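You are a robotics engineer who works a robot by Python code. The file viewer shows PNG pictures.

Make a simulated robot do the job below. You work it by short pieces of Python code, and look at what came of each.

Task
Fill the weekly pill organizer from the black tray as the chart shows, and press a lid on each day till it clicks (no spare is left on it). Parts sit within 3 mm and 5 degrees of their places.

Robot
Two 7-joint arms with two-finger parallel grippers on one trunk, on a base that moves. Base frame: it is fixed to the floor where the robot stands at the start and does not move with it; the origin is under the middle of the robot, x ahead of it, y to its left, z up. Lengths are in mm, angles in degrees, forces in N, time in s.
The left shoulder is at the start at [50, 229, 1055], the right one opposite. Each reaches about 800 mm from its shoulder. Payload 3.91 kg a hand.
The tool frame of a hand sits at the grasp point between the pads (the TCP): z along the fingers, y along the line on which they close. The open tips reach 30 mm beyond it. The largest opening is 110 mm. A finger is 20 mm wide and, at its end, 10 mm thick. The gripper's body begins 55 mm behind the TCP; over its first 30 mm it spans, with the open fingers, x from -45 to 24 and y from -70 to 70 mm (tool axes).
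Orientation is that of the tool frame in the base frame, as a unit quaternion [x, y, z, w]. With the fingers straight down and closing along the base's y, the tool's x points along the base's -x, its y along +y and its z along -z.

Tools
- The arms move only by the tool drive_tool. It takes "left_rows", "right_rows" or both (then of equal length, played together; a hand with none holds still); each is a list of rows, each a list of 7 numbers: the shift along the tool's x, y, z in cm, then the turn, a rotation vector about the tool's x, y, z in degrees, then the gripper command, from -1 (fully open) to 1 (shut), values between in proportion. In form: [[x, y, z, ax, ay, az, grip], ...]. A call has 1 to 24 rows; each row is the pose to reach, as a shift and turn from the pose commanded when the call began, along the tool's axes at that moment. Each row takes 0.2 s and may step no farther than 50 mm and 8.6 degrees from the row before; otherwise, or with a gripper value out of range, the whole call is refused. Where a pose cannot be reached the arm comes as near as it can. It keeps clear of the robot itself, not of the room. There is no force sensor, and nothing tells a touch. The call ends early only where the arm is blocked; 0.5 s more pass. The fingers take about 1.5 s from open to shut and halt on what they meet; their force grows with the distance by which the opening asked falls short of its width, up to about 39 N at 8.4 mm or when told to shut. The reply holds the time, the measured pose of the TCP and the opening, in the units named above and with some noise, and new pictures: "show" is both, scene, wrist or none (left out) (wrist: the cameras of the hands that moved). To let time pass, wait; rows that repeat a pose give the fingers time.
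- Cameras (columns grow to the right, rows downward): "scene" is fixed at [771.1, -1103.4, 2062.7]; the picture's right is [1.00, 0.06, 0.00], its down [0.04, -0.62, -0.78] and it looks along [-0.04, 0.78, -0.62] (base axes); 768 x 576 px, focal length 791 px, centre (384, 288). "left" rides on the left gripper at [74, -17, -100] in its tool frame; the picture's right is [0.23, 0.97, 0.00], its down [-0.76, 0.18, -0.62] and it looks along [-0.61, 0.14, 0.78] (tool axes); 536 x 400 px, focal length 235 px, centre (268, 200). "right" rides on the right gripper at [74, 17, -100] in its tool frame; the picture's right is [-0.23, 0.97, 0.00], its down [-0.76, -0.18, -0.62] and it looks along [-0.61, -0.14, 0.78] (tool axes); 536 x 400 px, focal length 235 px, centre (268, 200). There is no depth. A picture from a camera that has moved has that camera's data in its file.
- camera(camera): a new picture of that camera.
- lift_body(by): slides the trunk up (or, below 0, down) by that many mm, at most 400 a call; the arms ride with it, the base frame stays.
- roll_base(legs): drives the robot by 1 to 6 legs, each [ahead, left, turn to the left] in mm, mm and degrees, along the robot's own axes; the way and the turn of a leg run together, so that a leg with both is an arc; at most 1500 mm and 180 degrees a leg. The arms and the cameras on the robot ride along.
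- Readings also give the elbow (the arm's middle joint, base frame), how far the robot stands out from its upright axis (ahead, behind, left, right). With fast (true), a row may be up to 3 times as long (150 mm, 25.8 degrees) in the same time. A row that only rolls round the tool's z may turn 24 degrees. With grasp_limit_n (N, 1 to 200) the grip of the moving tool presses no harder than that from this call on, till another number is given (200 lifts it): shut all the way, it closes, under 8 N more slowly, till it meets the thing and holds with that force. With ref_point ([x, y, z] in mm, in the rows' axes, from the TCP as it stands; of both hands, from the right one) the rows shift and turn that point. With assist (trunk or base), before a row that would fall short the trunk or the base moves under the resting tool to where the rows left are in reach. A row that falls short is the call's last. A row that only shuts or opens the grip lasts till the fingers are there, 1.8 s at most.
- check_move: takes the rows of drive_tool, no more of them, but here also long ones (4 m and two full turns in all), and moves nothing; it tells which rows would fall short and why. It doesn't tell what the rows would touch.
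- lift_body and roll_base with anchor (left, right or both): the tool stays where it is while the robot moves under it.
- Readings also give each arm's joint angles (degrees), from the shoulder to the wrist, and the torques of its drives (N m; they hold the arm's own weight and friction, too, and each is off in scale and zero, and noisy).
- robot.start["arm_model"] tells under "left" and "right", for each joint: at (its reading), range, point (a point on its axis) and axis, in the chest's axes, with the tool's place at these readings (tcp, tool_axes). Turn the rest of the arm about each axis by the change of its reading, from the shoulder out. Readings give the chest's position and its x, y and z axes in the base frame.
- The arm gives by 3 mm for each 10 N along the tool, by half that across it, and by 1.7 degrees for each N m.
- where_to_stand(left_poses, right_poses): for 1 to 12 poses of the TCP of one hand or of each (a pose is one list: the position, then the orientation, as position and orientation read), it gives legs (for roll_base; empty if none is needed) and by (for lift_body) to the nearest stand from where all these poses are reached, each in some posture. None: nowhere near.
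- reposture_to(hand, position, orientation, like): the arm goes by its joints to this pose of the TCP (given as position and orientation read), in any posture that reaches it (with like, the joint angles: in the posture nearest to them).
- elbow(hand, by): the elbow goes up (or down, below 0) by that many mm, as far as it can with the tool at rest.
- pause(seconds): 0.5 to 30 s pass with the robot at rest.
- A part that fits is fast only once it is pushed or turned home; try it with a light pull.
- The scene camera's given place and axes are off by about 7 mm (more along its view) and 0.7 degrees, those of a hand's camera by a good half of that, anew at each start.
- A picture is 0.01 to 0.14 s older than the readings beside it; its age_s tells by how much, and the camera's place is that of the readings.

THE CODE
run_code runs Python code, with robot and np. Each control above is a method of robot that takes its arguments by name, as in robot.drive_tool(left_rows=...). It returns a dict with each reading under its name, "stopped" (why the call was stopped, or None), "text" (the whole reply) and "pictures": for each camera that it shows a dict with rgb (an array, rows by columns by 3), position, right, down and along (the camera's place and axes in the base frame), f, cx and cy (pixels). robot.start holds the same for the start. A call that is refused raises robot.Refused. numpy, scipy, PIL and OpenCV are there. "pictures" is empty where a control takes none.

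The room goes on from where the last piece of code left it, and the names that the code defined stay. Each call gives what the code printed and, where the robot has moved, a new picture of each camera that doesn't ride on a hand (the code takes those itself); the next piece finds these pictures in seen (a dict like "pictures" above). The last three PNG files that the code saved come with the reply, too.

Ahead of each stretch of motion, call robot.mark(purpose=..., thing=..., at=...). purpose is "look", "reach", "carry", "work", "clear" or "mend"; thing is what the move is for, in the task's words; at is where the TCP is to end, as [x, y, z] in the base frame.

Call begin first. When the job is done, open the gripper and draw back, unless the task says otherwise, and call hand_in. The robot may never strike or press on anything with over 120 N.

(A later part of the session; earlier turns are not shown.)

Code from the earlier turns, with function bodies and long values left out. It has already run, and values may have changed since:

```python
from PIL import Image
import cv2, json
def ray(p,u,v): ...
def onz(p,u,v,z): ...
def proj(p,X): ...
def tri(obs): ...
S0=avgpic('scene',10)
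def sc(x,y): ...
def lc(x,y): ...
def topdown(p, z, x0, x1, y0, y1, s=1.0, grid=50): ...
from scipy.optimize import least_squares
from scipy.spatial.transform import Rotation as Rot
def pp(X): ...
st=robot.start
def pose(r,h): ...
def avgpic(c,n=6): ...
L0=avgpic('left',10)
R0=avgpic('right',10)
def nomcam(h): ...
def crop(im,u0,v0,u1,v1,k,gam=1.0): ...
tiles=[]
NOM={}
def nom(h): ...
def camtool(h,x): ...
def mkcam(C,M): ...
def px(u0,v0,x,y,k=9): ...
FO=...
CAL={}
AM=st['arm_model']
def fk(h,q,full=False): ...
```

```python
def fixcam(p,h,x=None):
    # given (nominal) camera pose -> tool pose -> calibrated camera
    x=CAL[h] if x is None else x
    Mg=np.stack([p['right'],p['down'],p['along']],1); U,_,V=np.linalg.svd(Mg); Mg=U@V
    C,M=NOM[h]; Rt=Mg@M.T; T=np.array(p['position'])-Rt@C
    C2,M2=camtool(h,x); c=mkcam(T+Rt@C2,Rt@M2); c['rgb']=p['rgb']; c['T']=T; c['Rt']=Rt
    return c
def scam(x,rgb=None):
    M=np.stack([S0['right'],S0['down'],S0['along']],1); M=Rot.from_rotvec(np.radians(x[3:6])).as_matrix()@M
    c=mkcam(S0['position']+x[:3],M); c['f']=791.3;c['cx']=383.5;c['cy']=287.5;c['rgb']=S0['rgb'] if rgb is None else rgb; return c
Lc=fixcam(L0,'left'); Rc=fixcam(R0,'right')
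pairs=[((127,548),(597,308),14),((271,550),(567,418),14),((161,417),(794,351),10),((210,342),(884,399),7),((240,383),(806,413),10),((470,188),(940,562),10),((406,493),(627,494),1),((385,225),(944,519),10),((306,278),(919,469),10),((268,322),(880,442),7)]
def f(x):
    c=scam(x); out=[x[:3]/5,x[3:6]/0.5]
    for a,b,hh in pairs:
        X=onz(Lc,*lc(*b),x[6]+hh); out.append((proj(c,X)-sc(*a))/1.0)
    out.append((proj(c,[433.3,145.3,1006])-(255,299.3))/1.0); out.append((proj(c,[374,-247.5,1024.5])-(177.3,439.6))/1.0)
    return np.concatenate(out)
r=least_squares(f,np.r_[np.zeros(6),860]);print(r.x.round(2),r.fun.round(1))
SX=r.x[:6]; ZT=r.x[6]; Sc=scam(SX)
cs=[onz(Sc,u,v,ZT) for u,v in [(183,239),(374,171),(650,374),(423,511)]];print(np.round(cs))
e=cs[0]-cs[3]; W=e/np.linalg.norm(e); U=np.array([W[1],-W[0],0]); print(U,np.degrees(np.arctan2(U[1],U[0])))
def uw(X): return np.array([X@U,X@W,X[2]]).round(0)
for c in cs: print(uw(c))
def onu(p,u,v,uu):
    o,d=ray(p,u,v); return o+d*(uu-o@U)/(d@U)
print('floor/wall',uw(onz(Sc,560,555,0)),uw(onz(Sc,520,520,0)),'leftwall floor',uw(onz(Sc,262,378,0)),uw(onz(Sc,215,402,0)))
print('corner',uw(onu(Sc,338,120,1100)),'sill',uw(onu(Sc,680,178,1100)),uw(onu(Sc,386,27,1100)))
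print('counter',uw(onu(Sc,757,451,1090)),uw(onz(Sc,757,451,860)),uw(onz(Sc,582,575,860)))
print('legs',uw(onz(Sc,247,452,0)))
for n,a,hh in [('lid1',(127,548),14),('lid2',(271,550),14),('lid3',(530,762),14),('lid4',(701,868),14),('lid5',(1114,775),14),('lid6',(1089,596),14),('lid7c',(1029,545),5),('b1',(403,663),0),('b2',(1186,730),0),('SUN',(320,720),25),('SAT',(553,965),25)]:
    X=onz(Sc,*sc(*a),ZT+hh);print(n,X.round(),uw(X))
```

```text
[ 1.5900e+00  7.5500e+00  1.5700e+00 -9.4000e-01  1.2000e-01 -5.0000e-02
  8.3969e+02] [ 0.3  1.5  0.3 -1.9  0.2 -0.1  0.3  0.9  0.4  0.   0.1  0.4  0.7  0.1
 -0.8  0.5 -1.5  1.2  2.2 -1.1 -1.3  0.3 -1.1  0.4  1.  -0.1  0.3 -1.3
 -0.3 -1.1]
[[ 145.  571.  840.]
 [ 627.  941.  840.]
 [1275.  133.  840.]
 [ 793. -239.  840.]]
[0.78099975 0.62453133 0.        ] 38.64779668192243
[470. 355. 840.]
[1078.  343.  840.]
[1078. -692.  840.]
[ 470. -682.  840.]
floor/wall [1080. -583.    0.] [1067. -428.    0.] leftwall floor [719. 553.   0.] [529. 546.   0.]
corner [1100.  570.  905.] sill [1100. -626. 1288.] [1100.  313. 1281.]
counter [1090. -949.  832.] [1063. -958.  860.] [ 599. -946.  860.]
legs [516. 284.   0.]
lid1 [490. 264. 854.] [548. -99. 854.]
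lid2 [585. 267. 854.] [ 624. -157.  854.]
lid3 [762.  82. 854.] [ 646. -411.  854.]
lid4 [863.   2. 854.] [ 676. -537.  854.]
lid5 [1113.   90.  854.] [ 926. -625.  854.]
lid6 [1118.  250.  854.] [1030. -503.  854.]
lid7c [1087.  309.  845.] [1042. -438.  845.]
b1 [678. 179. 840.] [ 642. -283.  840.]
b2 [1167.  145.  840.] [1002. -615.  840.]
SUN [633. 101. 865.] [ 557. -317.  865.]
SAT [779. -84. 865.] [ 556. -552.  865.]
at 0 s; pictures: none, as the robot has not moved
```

```python
PS=dict(W1=(161,419),W2=(261,430),W3=(310,343),W4=(470,191),W5=(503,217),O1=(376,309),O2=(306,280),O3=(354,256),O4=(385,226),O5=(430,247),
 Y1=(210,342),Y2=(315,376),Y3=(268,322),Y4=(353,352),Y5=(317,306),Y6=(536,199),P1=(240,386),P2=(452,311),P3=(389,272),P4=(469,269))
PILL={k:onz(Sc,*sc(*v),ZT+7) for k,v in PS.items()}
for k,X in PILL.items(): print(k,X.round(),uw(X))
def T2B(u,w,z=0): return u*U+w*W+np.array([0,0,z])
def Rdown(yaw):  # fingers down; yaw 0: camera on the -x side
    return (Rot.from_euler('z',yaw,degrees=True)*Rot.from_quat([0,1,0,0])).as_matrix()
def ik(h,T,M,q0,stand,iters=60,pref=None):
    x,y,hd,zc=stand; Rc_=Rot.from_euler('z',hd,degrees=True).as_matrix()
    Tl=Rc_.T@(np.array(T)-[x,y,zc]); Ml=Rc_.T@M
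    lo,hi=np.array(AM[h]['range']).T; q=np.array(q0,float)
    for i in range(iters):
        t,m,pts,axs=fk(h,q,True)
        e=np.r_[Tl-t,300*Rot.from_matrix(Ml@m.T).as_rotvec()]
        if np.linalg.norm(e)<0.05: break
        J=np.vstack([np.cross(axs,t-pts).T,300*axs.T])
        dq=np.degrees(J.T@np.linalg.solve(J@J.T+100*np.eye(6),e)); dq*=min(1,15/np.abs(dq).max())
        q=np.clip(q+dq,lo,hi)
    return q,np.linalg.norm(e),(Rc_@pts.T).T+[x,y,zc]
for stand in [(300,0,0,1200),(280,20,5,1180),(250,30,10,1180),(280,60,0,1180),(300,60,-5,1180)]:
    print(stand,uw(np.array([stand[0],stand[1],0])))
    for n,T,yaw in [('W5',PILL['W5']+[0,0,27],40),('W4',PILL['W4']+[0,0,27],40),('O3',PILL['O3']+[0,0,27],40),('P3',PILL['P3']+[0,0,27],40),('W1',PILL['W1']+[0,0,27],40),('SUN',T2B(557,-317,900),38),('SAT',T2B(557,-552,900),38),('lid4',T2B(676,-537,876),38)]:
        q,e,pts=ik('left',T,Rdown(yaw),AM['left']['at'],stand)
        print('  ',n,round(e,1),q.round(),'sw',np.linalg.norm(pts[5]-pts[1]).round(),'elb',uw(pts[3]))
```

```text
W1 [493. 410. 847.] [641.  12. 847.]
W2 [564. 401. 847.] [691. -39. 847.]
W3 [590. 503. 847.] [775.  25. 847.]
W4 [697. 706. 847.] [985. 116. 847.]
W5 [724. 671. 847.] [985.  72. 847.]
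O1 [635. 547. 847.] [837.  31. 847.]
O2 [579. 581. 847.] [815.  92. 847.]
O3 [613. 614. 847.] [862.  96. 847.]
O4 [634. 655. 847.] [904. 115. 847.]
O5 [670. 628. 847.] [916.  72. 847.]
Y1 [517. 501. 847.] [716.  68. 847.]
Y2 [597. 464. 847.] [756. -10. 847.]
Y3 [556. 527. 847.] [764.  64. 847.]
Y4 [622. 494. 847.] [794.  -2. 847.]
Y5 [591. 549. 847.] [804.  60. 847.]
Y6 [749. 697. 847.] [1020.   77.  847.]
P1 [544. 450. 847.] [706.  12. 847.]
P2 [691. 548. 847.] [881.  -4. 847.]
P3 [641. 594. 847.] [872.  64. 847.]
P4 [701. 601. 847.] [923.  32. 847.]
(300, 0, 0, 1200) [ 234. -187.    0.]
   W5 0.0 [ 66.  65. -81.  34.  95. -75.   8.] sw 595.0 elb [ 695.   86. 1142.]
   W4 0.0 [ 66.  64. -82.  24.  99. -75.  -2.] sw 605.0 elb [ 696.   81. 1139.]
   O3 0.0 [ 65.  93. -92.  82.  95. -63.  28.] sw 486.0 elb [ 613.  200. 1197.]
   P3 0.0 [ 64.  89. -89.  82.  93. -65.  32.] sw 486.0 elb [ 628.  188. 1189.]
   W1 0.0 [ 58. 109. -99. 136.  66. -56.  74.] sw 268.0 elb [ 549.  238. 1240.]
   SUN 0.0 [ 69.  37. -90. 122.  69. -88. 124.] sw 330.0 elb [ 712.  -60. 1106.]
   SAT 0.0 [ 75.  -4. -89.  62.  76. -85. 105.] sw 542.0 elb [ 621. -260. 1121.]
   lid4 0.0 [ 74.  -0. -86.  46.  75. -82.  85.] sw 577.0 elb [ 635. -243. 1114.]
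(280, 20, 5, 1180) [ 231. -159.    0.]
   W5 0.0 [ 71.  54. -77.  29.  87. -79.  10.] sw 600.0 elb [ 690.   96. 1120.]
   W4 0.0 [ 72.  54. -78.  21.  88. -79.   1.] sw 607.0 elb [ 690.   96. 1121.]
   O3 0.0 [ 65.  84. -84.  82.  90. -71.  33.] sw 486.0 elb [ 611.  231. 1159.]
   P3 0.0 [ 65.  79. -82.  81.  88. -73.  37.] sw 490.0 elb [ 626.  214. 1150.]
   W1 0.0 [ 59.  97. -90. 136.  70. -66.  77.] sw 268.0 elb [ 557.  272. 1191.]
   SUN 0.0 [ 73.  26. -90. 113.  73. -90. 120.] sw 368.0 elb [ 694.  -50. 1098.]
   SAT 0.0 [ 78. -20. -89.  42.  78. -85.  94.] sw 584.0 elb [ 564. -253. 1120.]
   lid4 6.5 [ 78. -23. -84.   2.  78. -79.  62.] sw 611.0 elb [ 549. -262. 1120.]
(250, 30, 10, 1180) [ 214. -133.    0.]
   W5 18.2 [ 77.  32. -75.   2.  81. -79.  -0.] sw 609.0 elb [ 670.   83. 1119.]
   W4 21.9 [ 77.  35. -75.   2.  81. -79.  -4.] sw 609.0 elb [ 667.  104. 1120.]
   O3 0.0 [ 67.  70. -80.  74.  85. -77.  34.] sw 511.0 elb [ 606.  238. 1134.]
   P3 0.0 [ 68.  65. -79.  72.  84. -78.  37.] sw 518.0 elb [ 621.  217. 1127.]
   W1 0.0 [ 61.  83. -85. 129.  72. -74.  79.] sw 299.0 elb [ 559.  287. 1153.]
   SUN 0.0 [ 75.  17. -89. 101.  75. -89. 113.] sw 418.0 elb [ 657.  -34. 1100.]
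   SAT 214.2 [ 80. -23. -87.   2.  82. -80.  59.] sw 611.0 elb [ 541. -209. 1131.]
   lid4 106.5 [ 77. -18. -88.  21.  79. -79.  73.] sw 611.0 elb [ 539. -208. 1121.]
(280, 60, 0, 1180) [ 256. -128.    0.]
   W5 0.0 [ 67.  69. -80.  54.  90. -76.  24.] sw 561.0 elb [ 708.  167. 1134.]
   W4 0.0 [ 67.  72. -81.  51.  93. -75.  18.] sw 567.0 elb [ 701.  180. 1139.]
   O3 0.0 [ 65.  93. -87.  94.  90. -68.  41.] sw 446.0 elb [ 636.  259. 1178.]
   P3 0.0 [ 65.  88. -85.  92.  88. -70.  45.] sw 451.0 elb [ 654.  243. 1168.]
   W1 0.0 [ 58. 100. -93. 143.  64. -65.  88.] sw 234.0 elb [ 608.  279. 1198.]
   SUN 0.0 [ 73.  25. -90. 113.  73. -90. 127.] sw 368.0 elb [ 725.  -67. 1097.]
   SAT 0.0 [ 78. -21. -88.  37.  78. -85.  96.] sw 591.0 elb [ 574. -253. 1122.]
   lid4 4.4 [ 78. -23. -84.   2.  78. -79.  67.] sw 611.0 elb [ 566. -257. 1121.]
(300, 60, -5, 1180) [ 272. -140.    0.]
   W5 0.0 [ 66.  82. -85.  64.  96. -71.  26.] sw 538.0 elb [ 717.  172. 1157.]
   W4 0.0 [ 67.  85. -88.  61.  99. -70.  19.] sw 546.0 elb [ 709.  183. 1162.]
   O3 0.0 [ 67. 104. -94.  99.  91. -63.  40.] sw 426.0 elb [ 640.  247. 1200.]
   P3 0.0 [ 66.  99. -91.  99.  90. -65.  44.] sw 428.0 elb [ 659.  234. 1192.]
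   W1 28.6 [  57.  112. -101.  144.   59.  -59.   88.] sw 227.0 elb [ 609.  262. 1229.]
   SUN 0.0 [ 72.  31. -90. 121.  72. -90. 134.] sw 333.0 elb [ 754.  -90. 1095.]
   SAT 0.0 [ 77.  -9. -88.  56.  78. -86. 108.] sw 558.0 elb [ 634. -262. 1114.]
   lid4 0.0 [ 76.  -2. -86.  45.  76. -83.  90.] sw 579.0 elb [ 661. -239. 1105.]
at 0 s; pictures: none, as the robot has not moved
```

```python
def PQ(T,M): return [float(v) for v in T]+[float(v) for v in Rot.from_matrix(M).as_quat()]
ps=[PQ(PILL['W5']+[0,0,27],Rdown(40)),PQ(PILL['W1']+[0,0,27],Rdown(40)),PQ(T2B(557,-317,900),Rdown(38)),PQ(T2B(557,-552,900),Rdown(38))]
print(robot.where_to_stand(left_poses=ps)['text'])
def Rtilt(head,tilt,flip=False):
    # fingers point down and lean toward 'head' by tilt; camera on the near (upper... ) side unless flip
    M=Rdown(head+(180 if flip else 0)); ax=np.array([np.sin(np.radians(head)),-np.cos(np.radians(head)),0])
    return Rot.from_rotvec(ax*np.radians(tilt)).as_matrix()@M
for nm,ps in [('6',[PQ(T2B(1030,-503,850)-30*Rtilt(85,35)[:,2],Rtilt(85,35))]),('7',[PQ(T2B(1030,-415,850)-30*Rtilt(110,45)[:,2],Rtilt(110,45))])]:
    print(nm,robot.where_to_stand(right_poses=ps)['text'])
print(Rtilt(85,35))
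Image.fromarray(topdown(Sc,ZT+4,1000,1200,30,380,4,50)).save('t.png')
```

```text
legs: [[300.0, 0.0, 0.0], [0.0, 0.0, -15.0]]
by: 100.0
6 legs: [[450.0, -150.0, 0.0], [0.0, 0.0, 90.0]]
by: 0.0
7 legs: [[450.0, -150.0, 0.0], [0.0, 0.0, 90.0]]
by: 0.0
[[-7.13938048e-02 -9.96194698e-01  4.99904803e-02]
 [-8.16034923e-01  8.71557427e-02  5.71393805e-01]
 [-5.73576436e-01 -2.03207637e-18 -8.19152044e-01]]
at 0 s; pictures: scene, t.png
```

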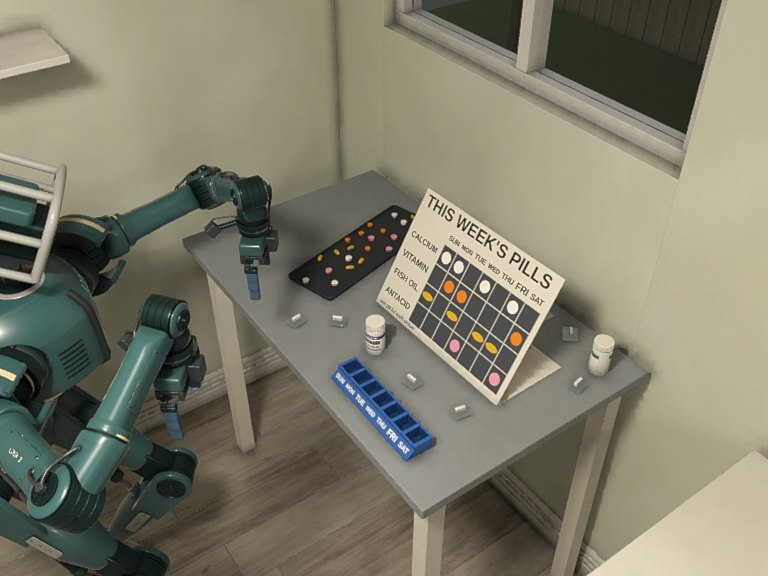

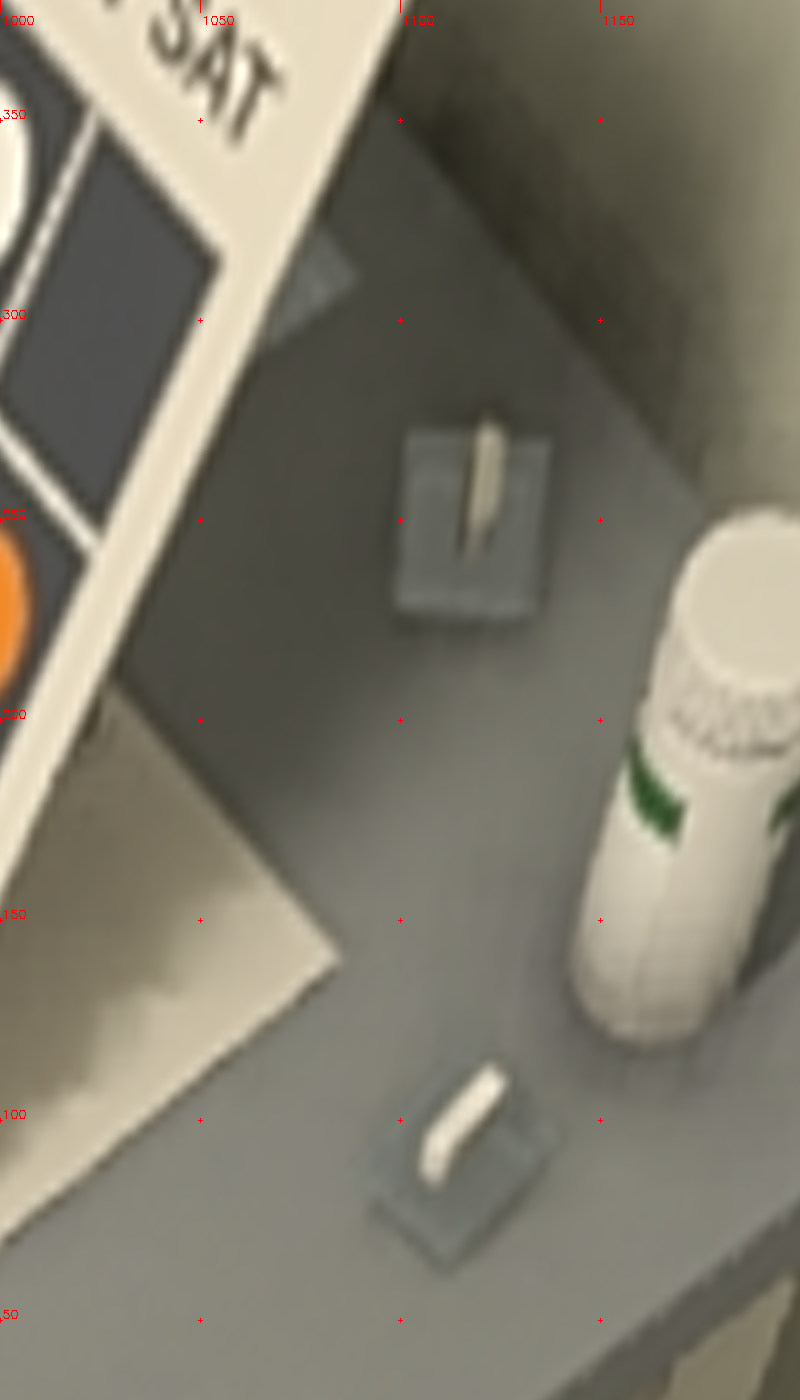

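```python
LOG=[]
def rd(r):
    global last
    last=r
    print('t',r.get('time'),'stopped',r.get('stopped'))
    for h in ['left','right']:
        if h+'_position' in r: print(' ',h,r[h+'_position'],r[h+'_orientation'],r[h+'_opening'],r.get(h+'_joint angles'),'elb',r.get(h+'_elbow'))
    print(' ',r.get('robot x, y, heading'),r.get('chest position'),r.get('trunk travel left (down, up)'))
PICS={'L0':L0,'R0':R0}
robot.mark(purpose='reach',thing='pills on the black tray',at=[726,210,1180])
r=robot.lift_body(by=145); rd(r)
PICS['L1']=avgpic('left',6); PICS['L1']['r']=r
print(PICS['L1']['position'],fixcam(PICS['L1'],'left')['T'])
r=robot.roll_base(legs=[[295,0,0]]); rd(r); print(r['text'])
PICS['L2']=avgpic('left',6); PICS['L2']['r']=r;PICS['R2']=avgpic('right',6); PICS['R2']['r']=r
print(fixcam(PICS['L2'],'left')['T'],fixcam(PICS['R2'],'right')['T'])
def big(p,fn,k=2): Image.fromarray(p['rgb']).resize((p['rgb'].shape[1]*k,p['rgb'].shape[0]*k),Image.LANCZOS).save(fn)
big(PICS['L1'],'l1.png');big(PICS['L2'],'l2.png');big(PICS['R2'],'r2.png')
```

```text
t 2.3 stopped None
  left [432.4, 209.9, 1180.0] [-0.001, 1.0, 0.0, 0.0] 110.0 [97.3, 44.7, -68.3, 101.3, 101.2, -115.1, 60.1] elb [281.2, 429.6, 1239.6]
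  right [373.5, -183.9, 1198.7] [0.001, 1.0, 0.0, 0.0] 109.7 [101.3, 44.8, -67.2, 111.5, -69.6, 115.0, -107.1] elb [280.4, -434.0, 1255.9]
  [0.4, 0.2, 0.2] [0.4, 0.1, 1201.5] [-420.0, 83.0]
[ 360.4  193.3 1278.8] [ 434.42337584  210.6148761  1178.87135098]
t 4.2 stopped None
  left [729.5, 209.7, 1179.5] [-0.001, 1.0, 0.0, -0.002] 110.0 [97.3, 44.6, -68.3, 101.2, 101.3, -115.1, 60.1] elb [577.0, 436.3, 1237.5]
  right [673.0, -182.5, 1199.3] [0.0, 1.0, 0.0, -0.002] 109.7 [101.4, 44.7, -67.1, 111.4, -69.5, 115.0, -107.1] elb [573.2, -434.4, 1253.5]
  [302.5, 1.2, 0.1] [298.1, 0.3, 1201.9] [-422.0, 81.0]
time: 4.2
left_position: [729.5, 209.7, 1179.5]
left_orientation: [-0.001, 1.0, 0.0, -0.002]
left_opening: 110.0
left_joint angles: [97.3, 44.6, -68.3, 101.2, 101.3, -115.1, 60.1]
left_joint torques: [12.7, 0.19, 6.68, -1.11, -0.04, 0.06, 0.02]
left_elbow: [577.0, 436.3, 1237.5]
right_position: [673.0, -182.5, 1199.3]
right_orientation: [0.0, 1.0, 0.0, -0.002]
right_opening: 109.7
right_joint angles: [101.4, 44.7, -67.1, 111.4, -69.5, 115.0, -107.1]
right_joint torques: [11.13, -1.19, 4.42, -1.97, 0.15, 0.05, 0.06]
right_elbow: [573.2, -434.4, 1253.5]
trunk travel left (down, up): [-422.0, 81.0]
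robot x, y, heading: [302.5, 1.2, 0.1]
stands out: [481.0, 295.0, 504.0, 502.0]
chest position: [298.1, 0.3, 1201.9]
chest axes: [[1.0, 0.0016, -0.0021], [-0.0016, 1.0, 0.0], [0.0021, 0.0, 1.0]]
[ 732.8553248   210.56216801 1179.56934377] [ 671.65952064 -181.51124043 1197.27744709]
at 4 s; pictures: scene, l1.png, l2.png, r2.png
```

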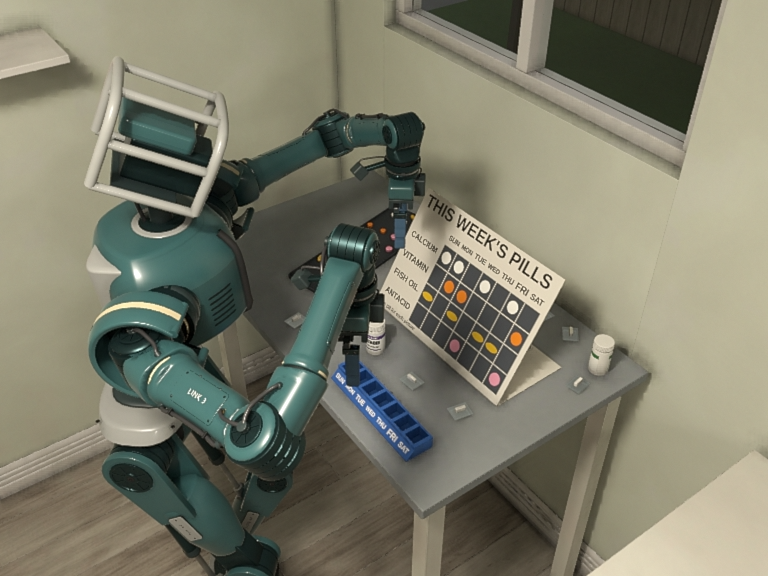

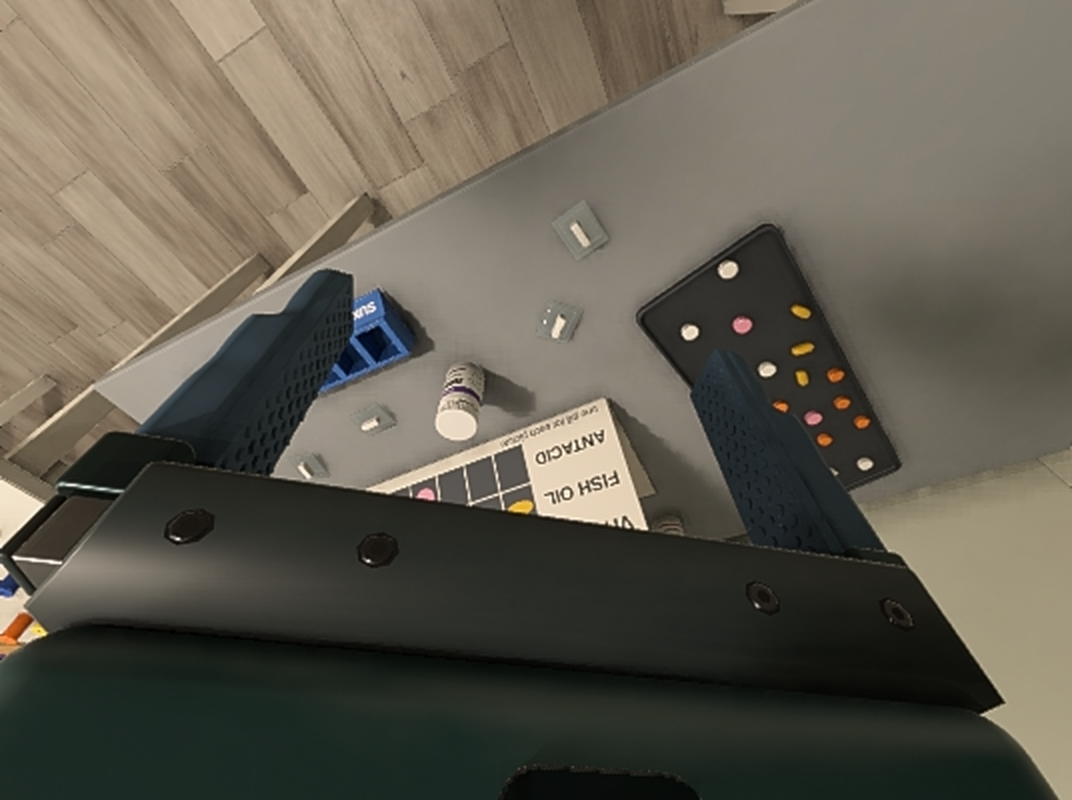

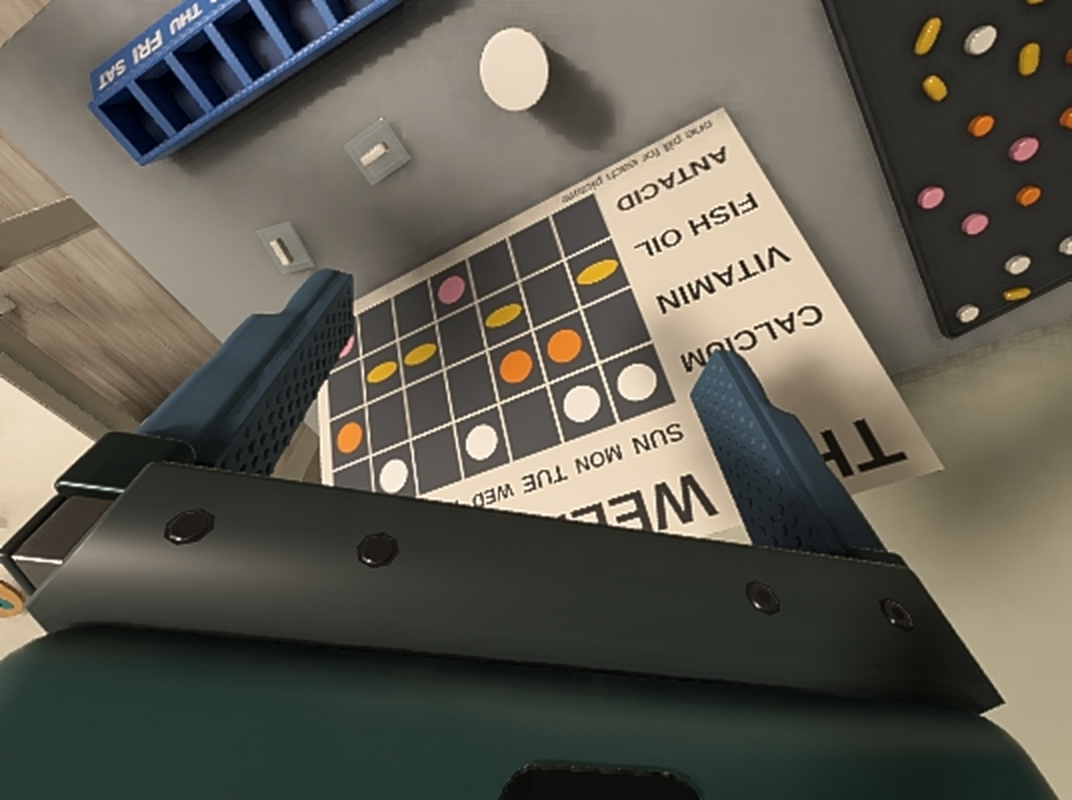

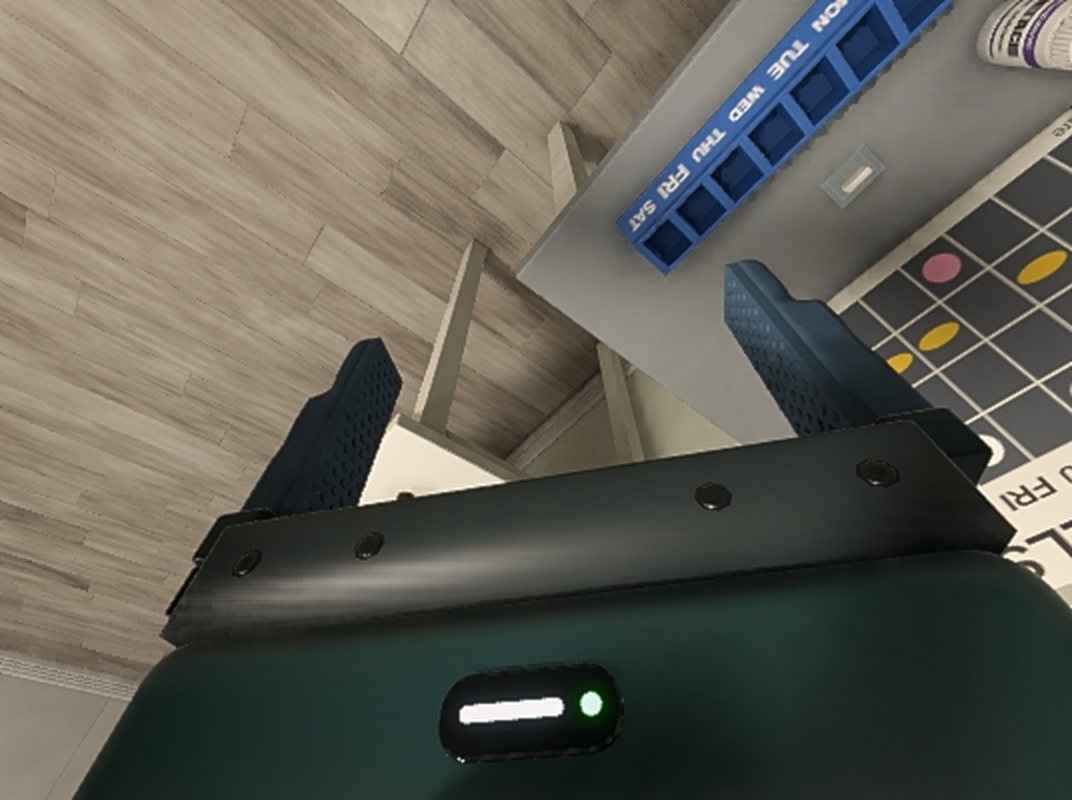

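```python
def blob(rgb,uv,rad):
    k=6; u0=int(uv[0]-rad);v0=int(uv[1]-rad); n=int(2*rad+2)
    if u0<0 or v0<0 or u0+n>rgb.shape[1] or v0+n>rgb.shape[0]: return None
    a=cv2.resize(rgb[v0:v0+n,u0:u0+n].astype(np.float32),None,fx=k,fy=k,interpolation=cv2.INTER_CUBIC)
    g=a[...,0]; bg=np.percentile(g,35); pk=np.percentile(g,99)
    if pk-bg<50: return None
    m=(g>bg+0.3*(pk-bg)).astype(np.uint8)
    nl,lab,stt,cen=cv2.connectedComponentsWithStats(m)
    c0=(np.array(uv)-[u0,v0]+.5)*k-.5
    ok=[i for i in range(1,nl) if stt[i,4]>8*k*k]
    if not ok: return None
    i=min(ok,key=lambda i:np.linalg.norm(cen[i]-c0))
    x,y,w_,h_,_=stt[i]
    if x==0 or y==0 or x+w_>=n*k or y+h_>=n*k: return None
    pts=np.argwhere(lab==i)[:,::-1]; hull=cv2.convexHull(pts.astype(np.int32)); mo=cv2.moments(hull)
    c=np.array([mo['m10'],mo['m01']])/mo['m00']
    return (c+.5)/k-.5+[u0,v0],(hull[:,0]+.5)/k-.5+[u0,v0]
PILL['W6']=onz(fixcam(PICS['L2'],'left'),*lc(967,313),847)
vis={'L0':['W1','P1','Y1','Y3','Y5','O2','O3','O4','O5','P3','W4'],'L1':['W1','W2','P1','Y1','Y3','Y5','W3','O2','O3','O4','O5','P3','W4'],'L2':['Y2','Y4','W3','Y5','O1','P3','P2','P4','O5','W5','Y6','W6']}
OBS={}
for k,l in vis.items():
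    c=fixcam(PICS[k],'left')
    for n in l:
        uv=proj(c,PILL[n]); b=blob(c['rgb'],uv,14)
        if b: OBS.setdefault(n,[]).append((k,b[0])); 
for n,o in OBS.items():
    if len(o)>1:
        X,e=tri([(fixcam(PICS[k],'left'),*uv) for k,uv in o]); print(n,[k for k,_ in o],X.round(1),e,PILL[n].round())
    else: print(n,o[0][0],onz(fixcam(PICS[o[0][0]],'left'),*o[0][1],847).round(1),PILL[n].round())
a=topdown(fixcam(PICS['R2'],'right'),865,580,840,-140,140,4,50); b=topdown(fixcam(PICS['L2'],'left'),865,580,840,-140,140,4,50)
Image.fromarray(np.hstack([a,b])).save('t.png')
Image.fromarray(crop(PICS['L1']['rgb'],290,230,380,290,10,0.7)).save('b.png')
```

```text
W1 ['L0', 'L1'] [499.3 415.4 839.7] [0.2, 0.2] [493. 410. 847.]
P1 ['L0', 'L1'] [551.6 459.  839.5] [0.1, 0.1] [544. 450. 847.]
Y1 ['L0', 'L1'] [524.  510.1 839.3] [0.1, 0.1] [517. 501. 847.]
Y3 ['L0', 'L1'] [564.4 537.3 839.4] [0.5, 0.5] [556. 527. 847.]
Y5 ['L0', 'L1', 'L2'] [594.1 551.9 846.2] [1.0, 1.2, 0.4] [591. 549. 847.]
O2 ['L0', 'L1'] [587.5 594.2 838.7] [0.3, 0.3] [579. 581. 847.]
O3 ['L0', 'L1'] [621.4 626.4 838.8] [0.3, 0.3] [613. 614. 847.]
O4 ['L0', 'L1'] [642.9 669.9 838. ] [0.3, 0.3] [634. 655. 847.]
O5 ['L0', 'L1', 'L2'] [673.5 633.8 845.7] [1.4, 1.0, 0.6] [670. 628. 847.]
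P3 ['L0', 'L1', 'L2'] [644.3 599.  846.1] [1.2, 1.1, 0.5] [641. 594. 847.]
W4 ['L0', 'L1'] [706.6 720.9 838.7] [0.5, 0.5] [697. 706. 847.]
W2 L1 [568.4 405.4 847. ] [564. 401. 847.]
W3 ['L1', 'L2'] [592.7 507.7 847.4] [0.5, 0.5] [590. 503. 847.]
Y2 L2 [599.6 468.6 847. ] [597. 464. 847.]
Y4 L2 [624.9 496.8 847. ] [622. 494. 847.]
O1 L2 [637.8 551.  847. ] [635. 547. 847.]
P2 L2 [693.4 552.3 847. ] [691. 548. 847.]
P4 L2 [703.6 607.1 847. ] [701. 601. 847.]
W5 L2 [726.3 676.6 847. ] [724. 671. 847.]
Y6 L2 [751.3 701.4 847. ] [749. 697. 847.]
W6 L2 [780.3 671.  847. ] [780. 669. 847.]
at 4 s; pictures: b.png
```

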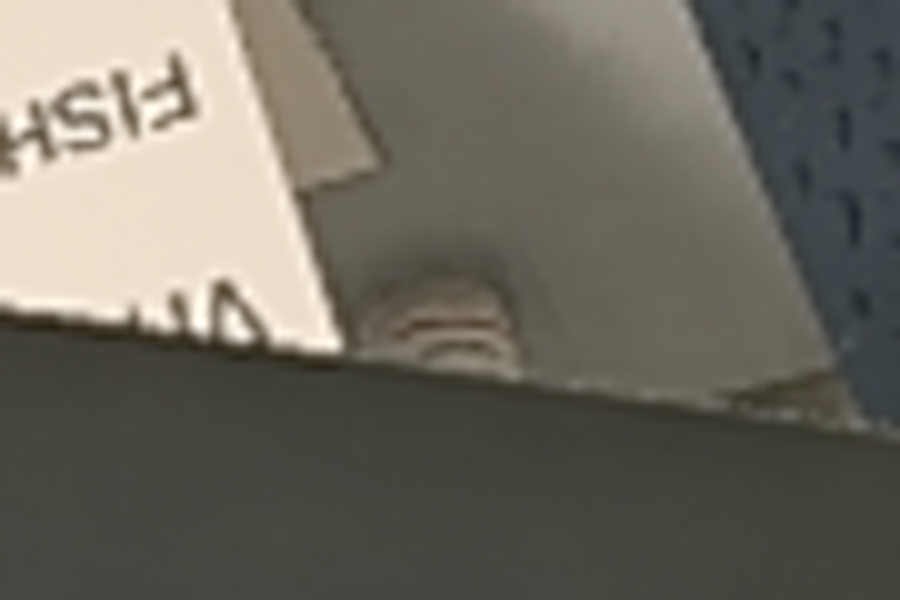

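View /workdir/runs/start0/t.png

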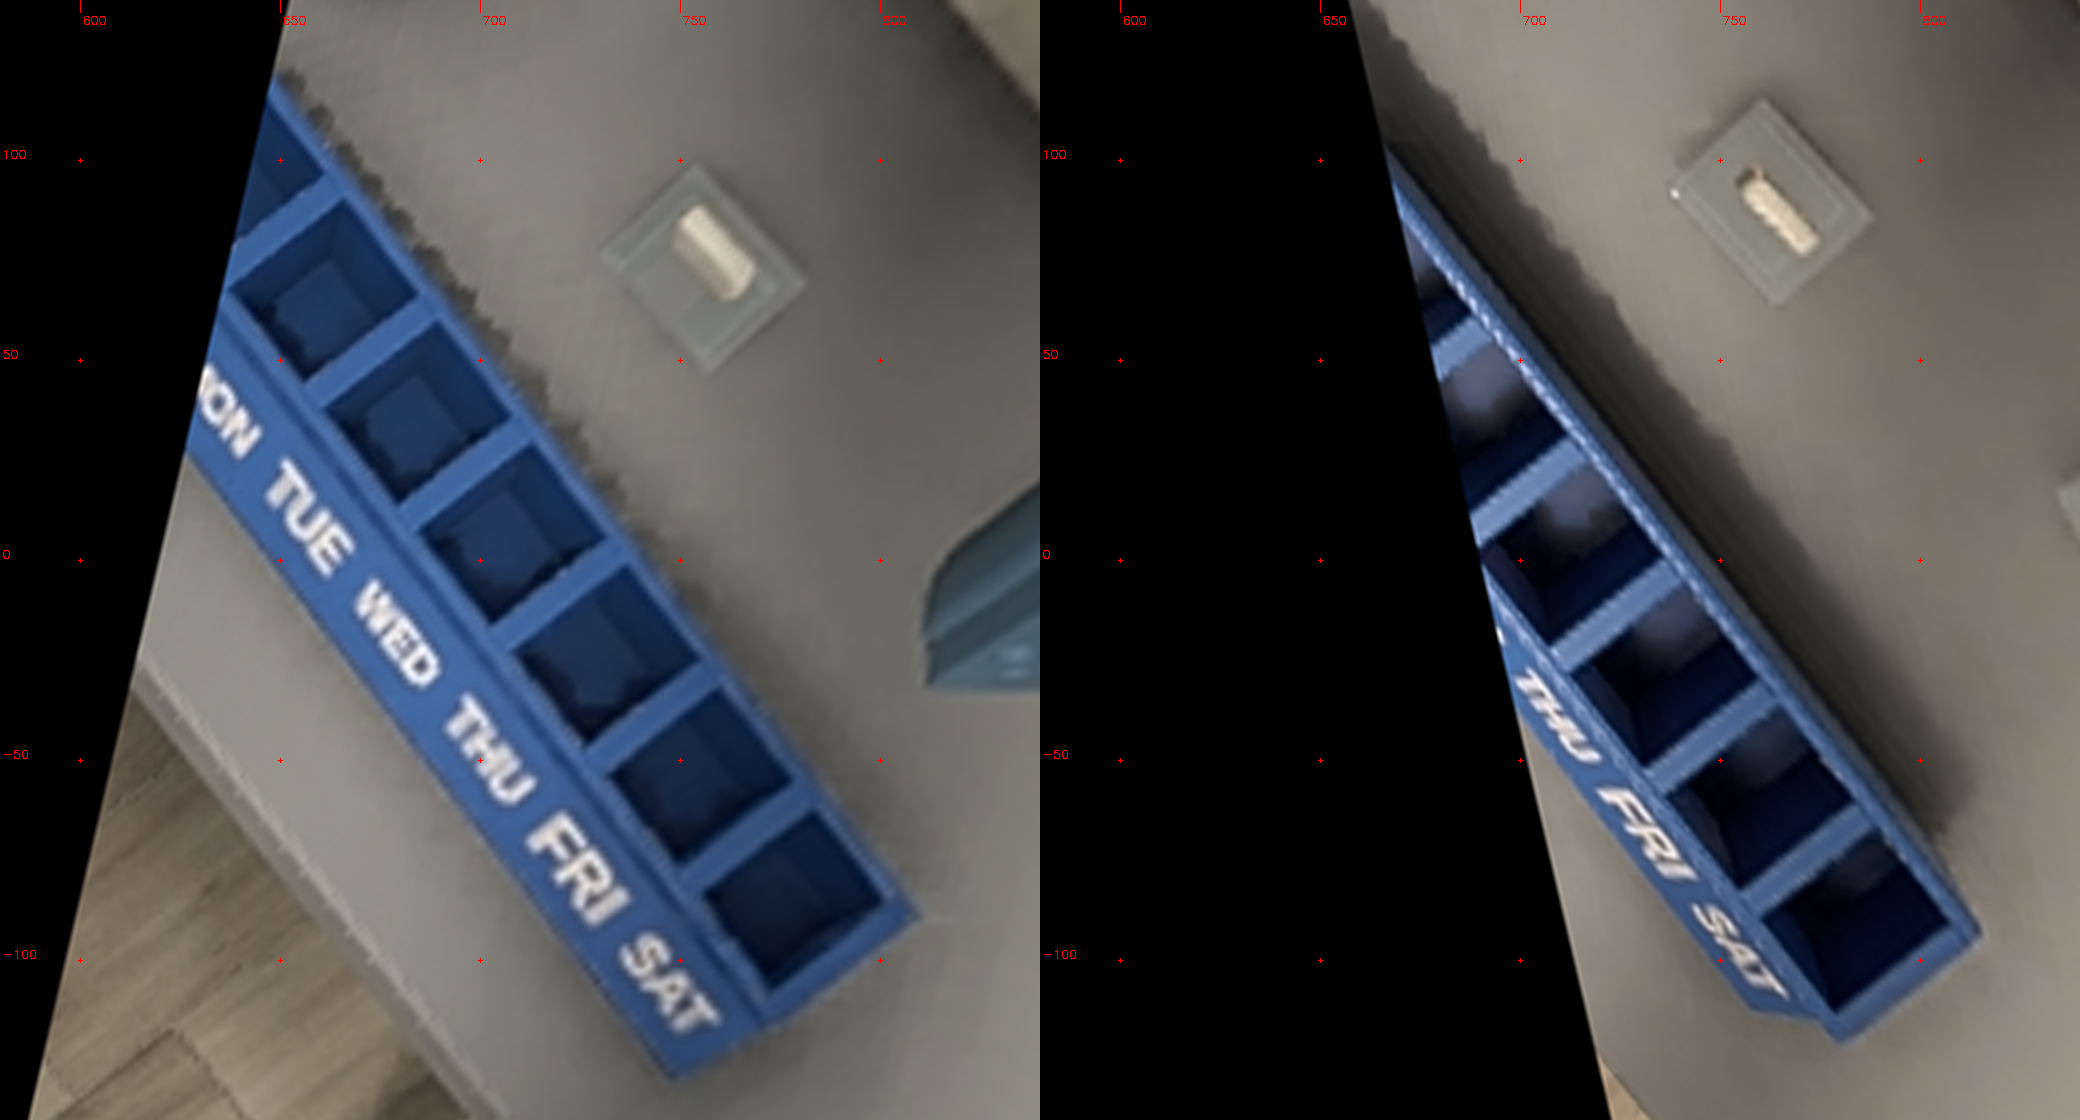

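```python
from scipy.spatial.transform import Slerp
def G(op): return float(np.clip(1-op/55.,-1,1))
CMD={'left':[np.array([731.,210.,1179.8]),Rdown(0),110.],'right':[np.array([672.3,-182.3,1198.8]),Rdown(0),110.]}
def smooth_path(P,rad):
    P=[np.array(p,float) for p in P]; out=[P[0]]
    for i in range(1,len(P)-1):
        a,b,c=P[i-1],P[i],P[i+1]; r=rad[i-1] if hasattr(rad,'__len__') else rad
        la,lc_=np.linalg.norm(b-a),np.linalg.norm(c-b)
        ra=min(r,la*(0.8 if i==1 else 0.5)); rc=min(r,lc_*(0.8 if i==len(P)-2 else 0.5))
        s=b+(a-b)/la*ra; e=b+(c-b)/lc_*rc
        for t in np.linspace(0,1,25): out.append((1-t)**2*s+2*t*(1-t)*b+t*t*e)
    out.append(P[-1]); out=np.array(out); d=np.r_[0,np.cumsum(np.linalg.norm(np.diff(out,axis=0),axis=1))]
    return out,d
def plan(h,wps,M=None,op=None,rad=60,vmax=47,acc=16,vend=5,rot=(0.1,0.9),opr=(0.0,0.7),start=None,v0=8):
    T0,M0,op0=CMD[h] if start is None else start
    M=M0 if M is None else M; op=op0 if op is None else op
    pts,d=smooth_path([T0]+list(wps),rad); L=d[-1]
    ang=np.degrees(np.linalg.norm(Rot.from_matrix(M@M0.T).as_rotvec()))
    ss=np.linspace(0,L,2001); v=np.minimum(vmax,np.minimum(np.sqrt(v0**2+2*acc*ss),np.sqrt(vend**2+2*acc*(L-ss))))
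    if ang>0.01:
        vr=8.0/ang*(rot[1]-rot[0])*L; v=np.where((ss>=rot[0]*L)&(ss<=rot[1]*L),np.minimum(v,vr),v)
    t=np.r_[0,np.cumsum(np.diff(ss)/(0.5*(v[1:]+v[:-1])))]; n=max(1,int(np.ceil(t[-1])))
    sk=np.interp(np.arange(1,n+1)/n*t[-1],t,ss); sl=Slerp([0,1],Rot.from_matrix([M0,M])); out=[]
    for s in sk:
        fr=np.clip((s/L-rot[0])/(rot[1]-rot[0]),0,1); fo=np.clip((s/L-opr[0])/(opr[1]-opr[0]),0,1)
        out.append([np.array([np.interp(s,d,pts[:,i]) for i in range(3)]),sl(fr).as_matrix(),op0+(op-op0)*fo])
    return out
def torows(h,seq):
    T0,M0,_=CMD[h]
    return [[float(v) for v in np.r_[M0.T@(T-T0)/10,np.degrees(Rot.from_matrix(M0.T@M).as_rotvec()),G(op)]] for T,M,op in seq]
def chk(h,seq): 
    t=robot.check_move(**{h+'_rows':torows(h,seq)})['text']; print(len(seq),'rows:',t); return 'every row is in reach' in t
HIST=[]
def go(h,seq,name=None,n=4,**kw):
    r=robot.drive_tool(**{h+'_rows':torows(h,seq)},**kw)
    CMD[h]=[seq[-1][0].copy(),seq[-1][1].copy(),seq[-1][2]]
    p=avgpic(h,n); p['r']=r; p['h']=h; p['cmd']=[np.copy(x) for x in CMD[h]]; c=fixcam(p,h)
    name=name or 'p%d'%len(HIST); PICS[name]=p; HIST.append(name)
    T,R=pose(r,h); q=r[h+'_joint angles']; ch=np.array(r['chest axes']).T; tf=ch@fk(h,q)[0]+r['chest position']
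    print(name,'t',r['time'],'stop',r['stopped'],'cmd',CMD[h][0].round(1),'read-cmd',(T-CMD[h][0]).round(1),'cam-cmd',(c['T']-CMD[h][0]).round(1),'fk-cmd',(tf-CMD[h][0]).round(1),
      'rot',np.degrees(Rot.from_matrix(R.as_matrix()@CMD[h][1].T).as_rotvec()).round(2),np.degrees(Rot.from_matrix(c['Rt']@CMD[h][1].T).as_rotvec()).round(2),'open',r[h+'_opening'],'elb',uw(np.array(r[h+'_elbow'])),np.round(q),'chest z',r['chest position'][2])
    extra=[l for l in r['text'].split('\n') if not any(l.startswith(s) for s in ['time','left_','right_','trunk travel','robot x','stands','chest'])]
    if extra: print('  !!',extra)
    global last; last=r
    return p
tgt=np.array([569,406,925.])
seq=plan('left',[[600,385,1010],tgt],Rdown(38.5),32,rad=120)
if chk('left',seq):
    robot.mark(purpose='reach',thing='white calcium pill for SUN',at=[569,406,876])
    p=go('left',seq,'L3'); big(p,'l.png')
```

```text
10 rows: every row is in reach
L3 t 6.6 stop None cmd [569. 406. 925.] read-cmd [-4.3 -1.7  0.2] cam-cmd [-2.1  0.1 -0.6] fk-cmd [-3.6 -0.9  0.7] rot [0.   0.   0.04] [0.15 0.07 0.24] open 32.6 elb [ 580.  226. 1204.] [ 75. 100. -95. 130.  78. -73.  70.] chest z 1199.9
  !! ["left joints allow a turn about the tool's z of: [240.0, -100.0]"]
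at 7 s; pictures: scene, l.png
```

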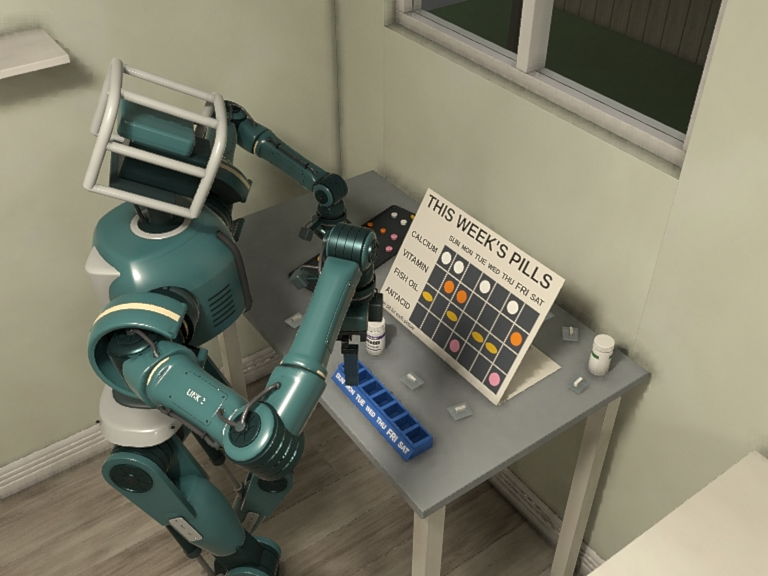

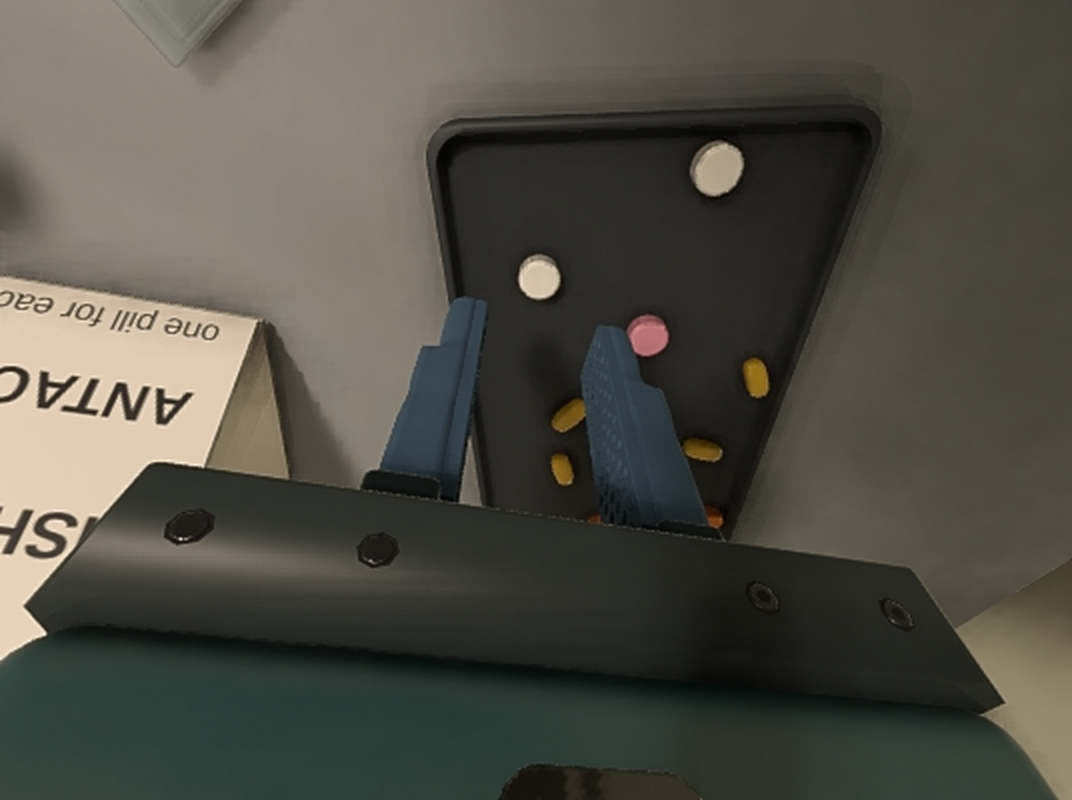

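```python
PICS['L0']['r']=robot.start; PICS['R0']['r']=robot.start
for k in PICS: PICS[k]['h']='left' if k[0]=='L' else 'right'
def givenpose(p):
    Mg=np.stack([p['right'],p['down'],p['along']],1); U_,_,V=np.linalg.svd(Mg); return np.array(p['position']),U_@V
GV={}
def updGV():
    for h in ['left','right']:
        cs=[];ms=[]
        for k,p in PICS.items():
            if p['h']!=h or 'r' not in p: continue
            T,R=pose(p['r'],h); C,M=givenpose(p); R=R.as_matrix(); cs.append(R.T@(C-T)); ms.append(R.T@M)
        GV[h]=(np.mean(cs,0),Rot.from_matrix(ms).mean().as_matrix()); print(h,len(cs),GV[h][0].round(2),np.std(cs,0).round(2),np.degrees(Rot.from_matrix(GV[h][1]@NOM[h][1].T).as_rotvec()).round(2))
updGV()
def toolpose(p):
    h=p['h']; T,R=pose(p['r'],h); C,M=givenpose(p); R2=M@GV[h][1].T
    Rm=Rot.from_matrix([R.as_matrix(),R2]).mean().as_matrix(); T2=C-Rm@GV[h][0]
    return (T+T2)/2,Rm
def cam(p,x=None,d=None):
    if isinstance(p,str): p=PICS[p]
    h=p['h']; T,Rt=toolpose(p); d=p.get('d') if d is None else d
    if d is not None: T=T+d[:3]; Rt=Rot.from_rotvec(np.radians(d[3:])).as_matrix()@Rt
    C2,M2=camtool(h,CAL[h] if x is None else x); c=mkcam(T+Rt@C2,Rt@M2); c['rgb']=p['rgb']; c['T']=T; c['Rt']=Rt
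    return c
def tipview(p,k=10,gam=0.6,box=(225,120,335,215)):
    t=crop(p['rgb'],*box,k,gam).copy(); h=p['h']; c=mkcam(*camtool(h,CAL[h])); o=p['r'][h+'_opening']/2
    for sy in [-1,1]:
        for X in [[10,o*sy,30],[-10,o*sy,30],[10,o*sy,0],[-10,o*sy,0]]:
            u,v=proj(c,X); cv2.circle(t,(int((u-box[0]+.5)*k),int((v-box[1]+.5)*k)),4,(255,0,0),1)
    return t
Image.fromarray(tipview(PICS['L3'])).save('f.png')
c=cam('L3')
for n in ['W1','W2','P1','Y1','Y3','Y4']:
    b=blob(c['rgb'],proj(c,PILL[n]+[3,3,-2]),22 if n[0]=='W' else 14)
    if b: print(n,b[0],onz(c,*b[0],845).round(1)); 
    if b and n!='P1': OBS.setdefault(n,[]).append(('L3',b[0]))
for n,o in OBS.items():
    if len(o)>1:
        X,e=tri([(cam(k),*uv) for k,uv in o]); print(n,[k for k,_ in o],X.round(1),e,PILL[n].round())
```

```text
left 4 [ 71.14 -17.22 -99.33] [0.56 0.79 0.45] [-0.04 -0.02 -0.15]
right 2 [ 74.76  17.03 -99.05] [0.53 0.97 1.05] [ 0.01 -0.    0.02]
W1 [358.04789634  83.76738116] [493.1 413.  845. ]
W2 [269.01320254 138.25475642] [565.1 406.  845. ]
P1 [323.48522947 167.28756756] [544.9 455.8 845. ]
Y1 [377.68285979 188.47804776] [517.4 506.3 845. ]
Y3 [350.92316101 225.14409333] [557.8 534.4 845. ]
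Y4 [280.61279833 234.53494699] [623.6 500.1 845. ]
W1 ['L0', 'L1', 'L3'] [493.9 411.3 847.4] [0.6, 0.8, 0.8] [493. 410. 847.]
P1 ['L0', 'L1'] [547.8 456.9 842.8] [0.7, 0.7] [544. 450. 847.]
Y1 ['L0', 'L1', 'L3'] [517.9 503.2 847.8] [0.8, 0.9, 0.6] [517. 501. 847.]
Y3 ['L0', 'L1', 'L3'] [557.5 530.  848. ] [1.1, 0.7, 0.9] [556. 527. 847.]
Y5 ['L0', 'L1', 'L2'] [591.9 551.4 846.9] [0.6, 1.0, 0.5] [591. 549. 847.]
O2 ['L0', 'L1'] [583.7 591.1 841.9] [0.2, 0.2] [579. 581. 847.]
O3 ['L0', 'L1'] [617.5 623.1 841.9] [0.2, 0.2] [613. 614. 847.]
O4 ['L0', 'L1'] [639.  666.3 841.1] [0.3, 0.3] [634. 655. 847.]
O5 ['L0', 'L1', 'L2'] [671.4 633.1 846.3] [0.7, 0.8, 0.3] [670. 628. 847.]
P3 ['L0', 'L1', 'L2'] [642.2 598.3 846.7] [0.6, 0.9, 0.3] [641. 594. 847.]
W4 ['L0', 'L1'] [702.4 717.  841.6] [0.1, 0.1] [697. 706. 847.]
W2 ['L1', 'L3'] [563.3 402.6 852.7] [0.7, 0.7] [564. 401. 847.]
W3 ['L1', 'L2'] [590.6 506.8 848.1] [0.4, 0.4] [590. 503. 847.]
Y4 ['L2', 'L3'] [622.4 497.6 846.7] [0.8, 0.8] [622. 494. 847.]
at 7 s; pictures: f.png
```

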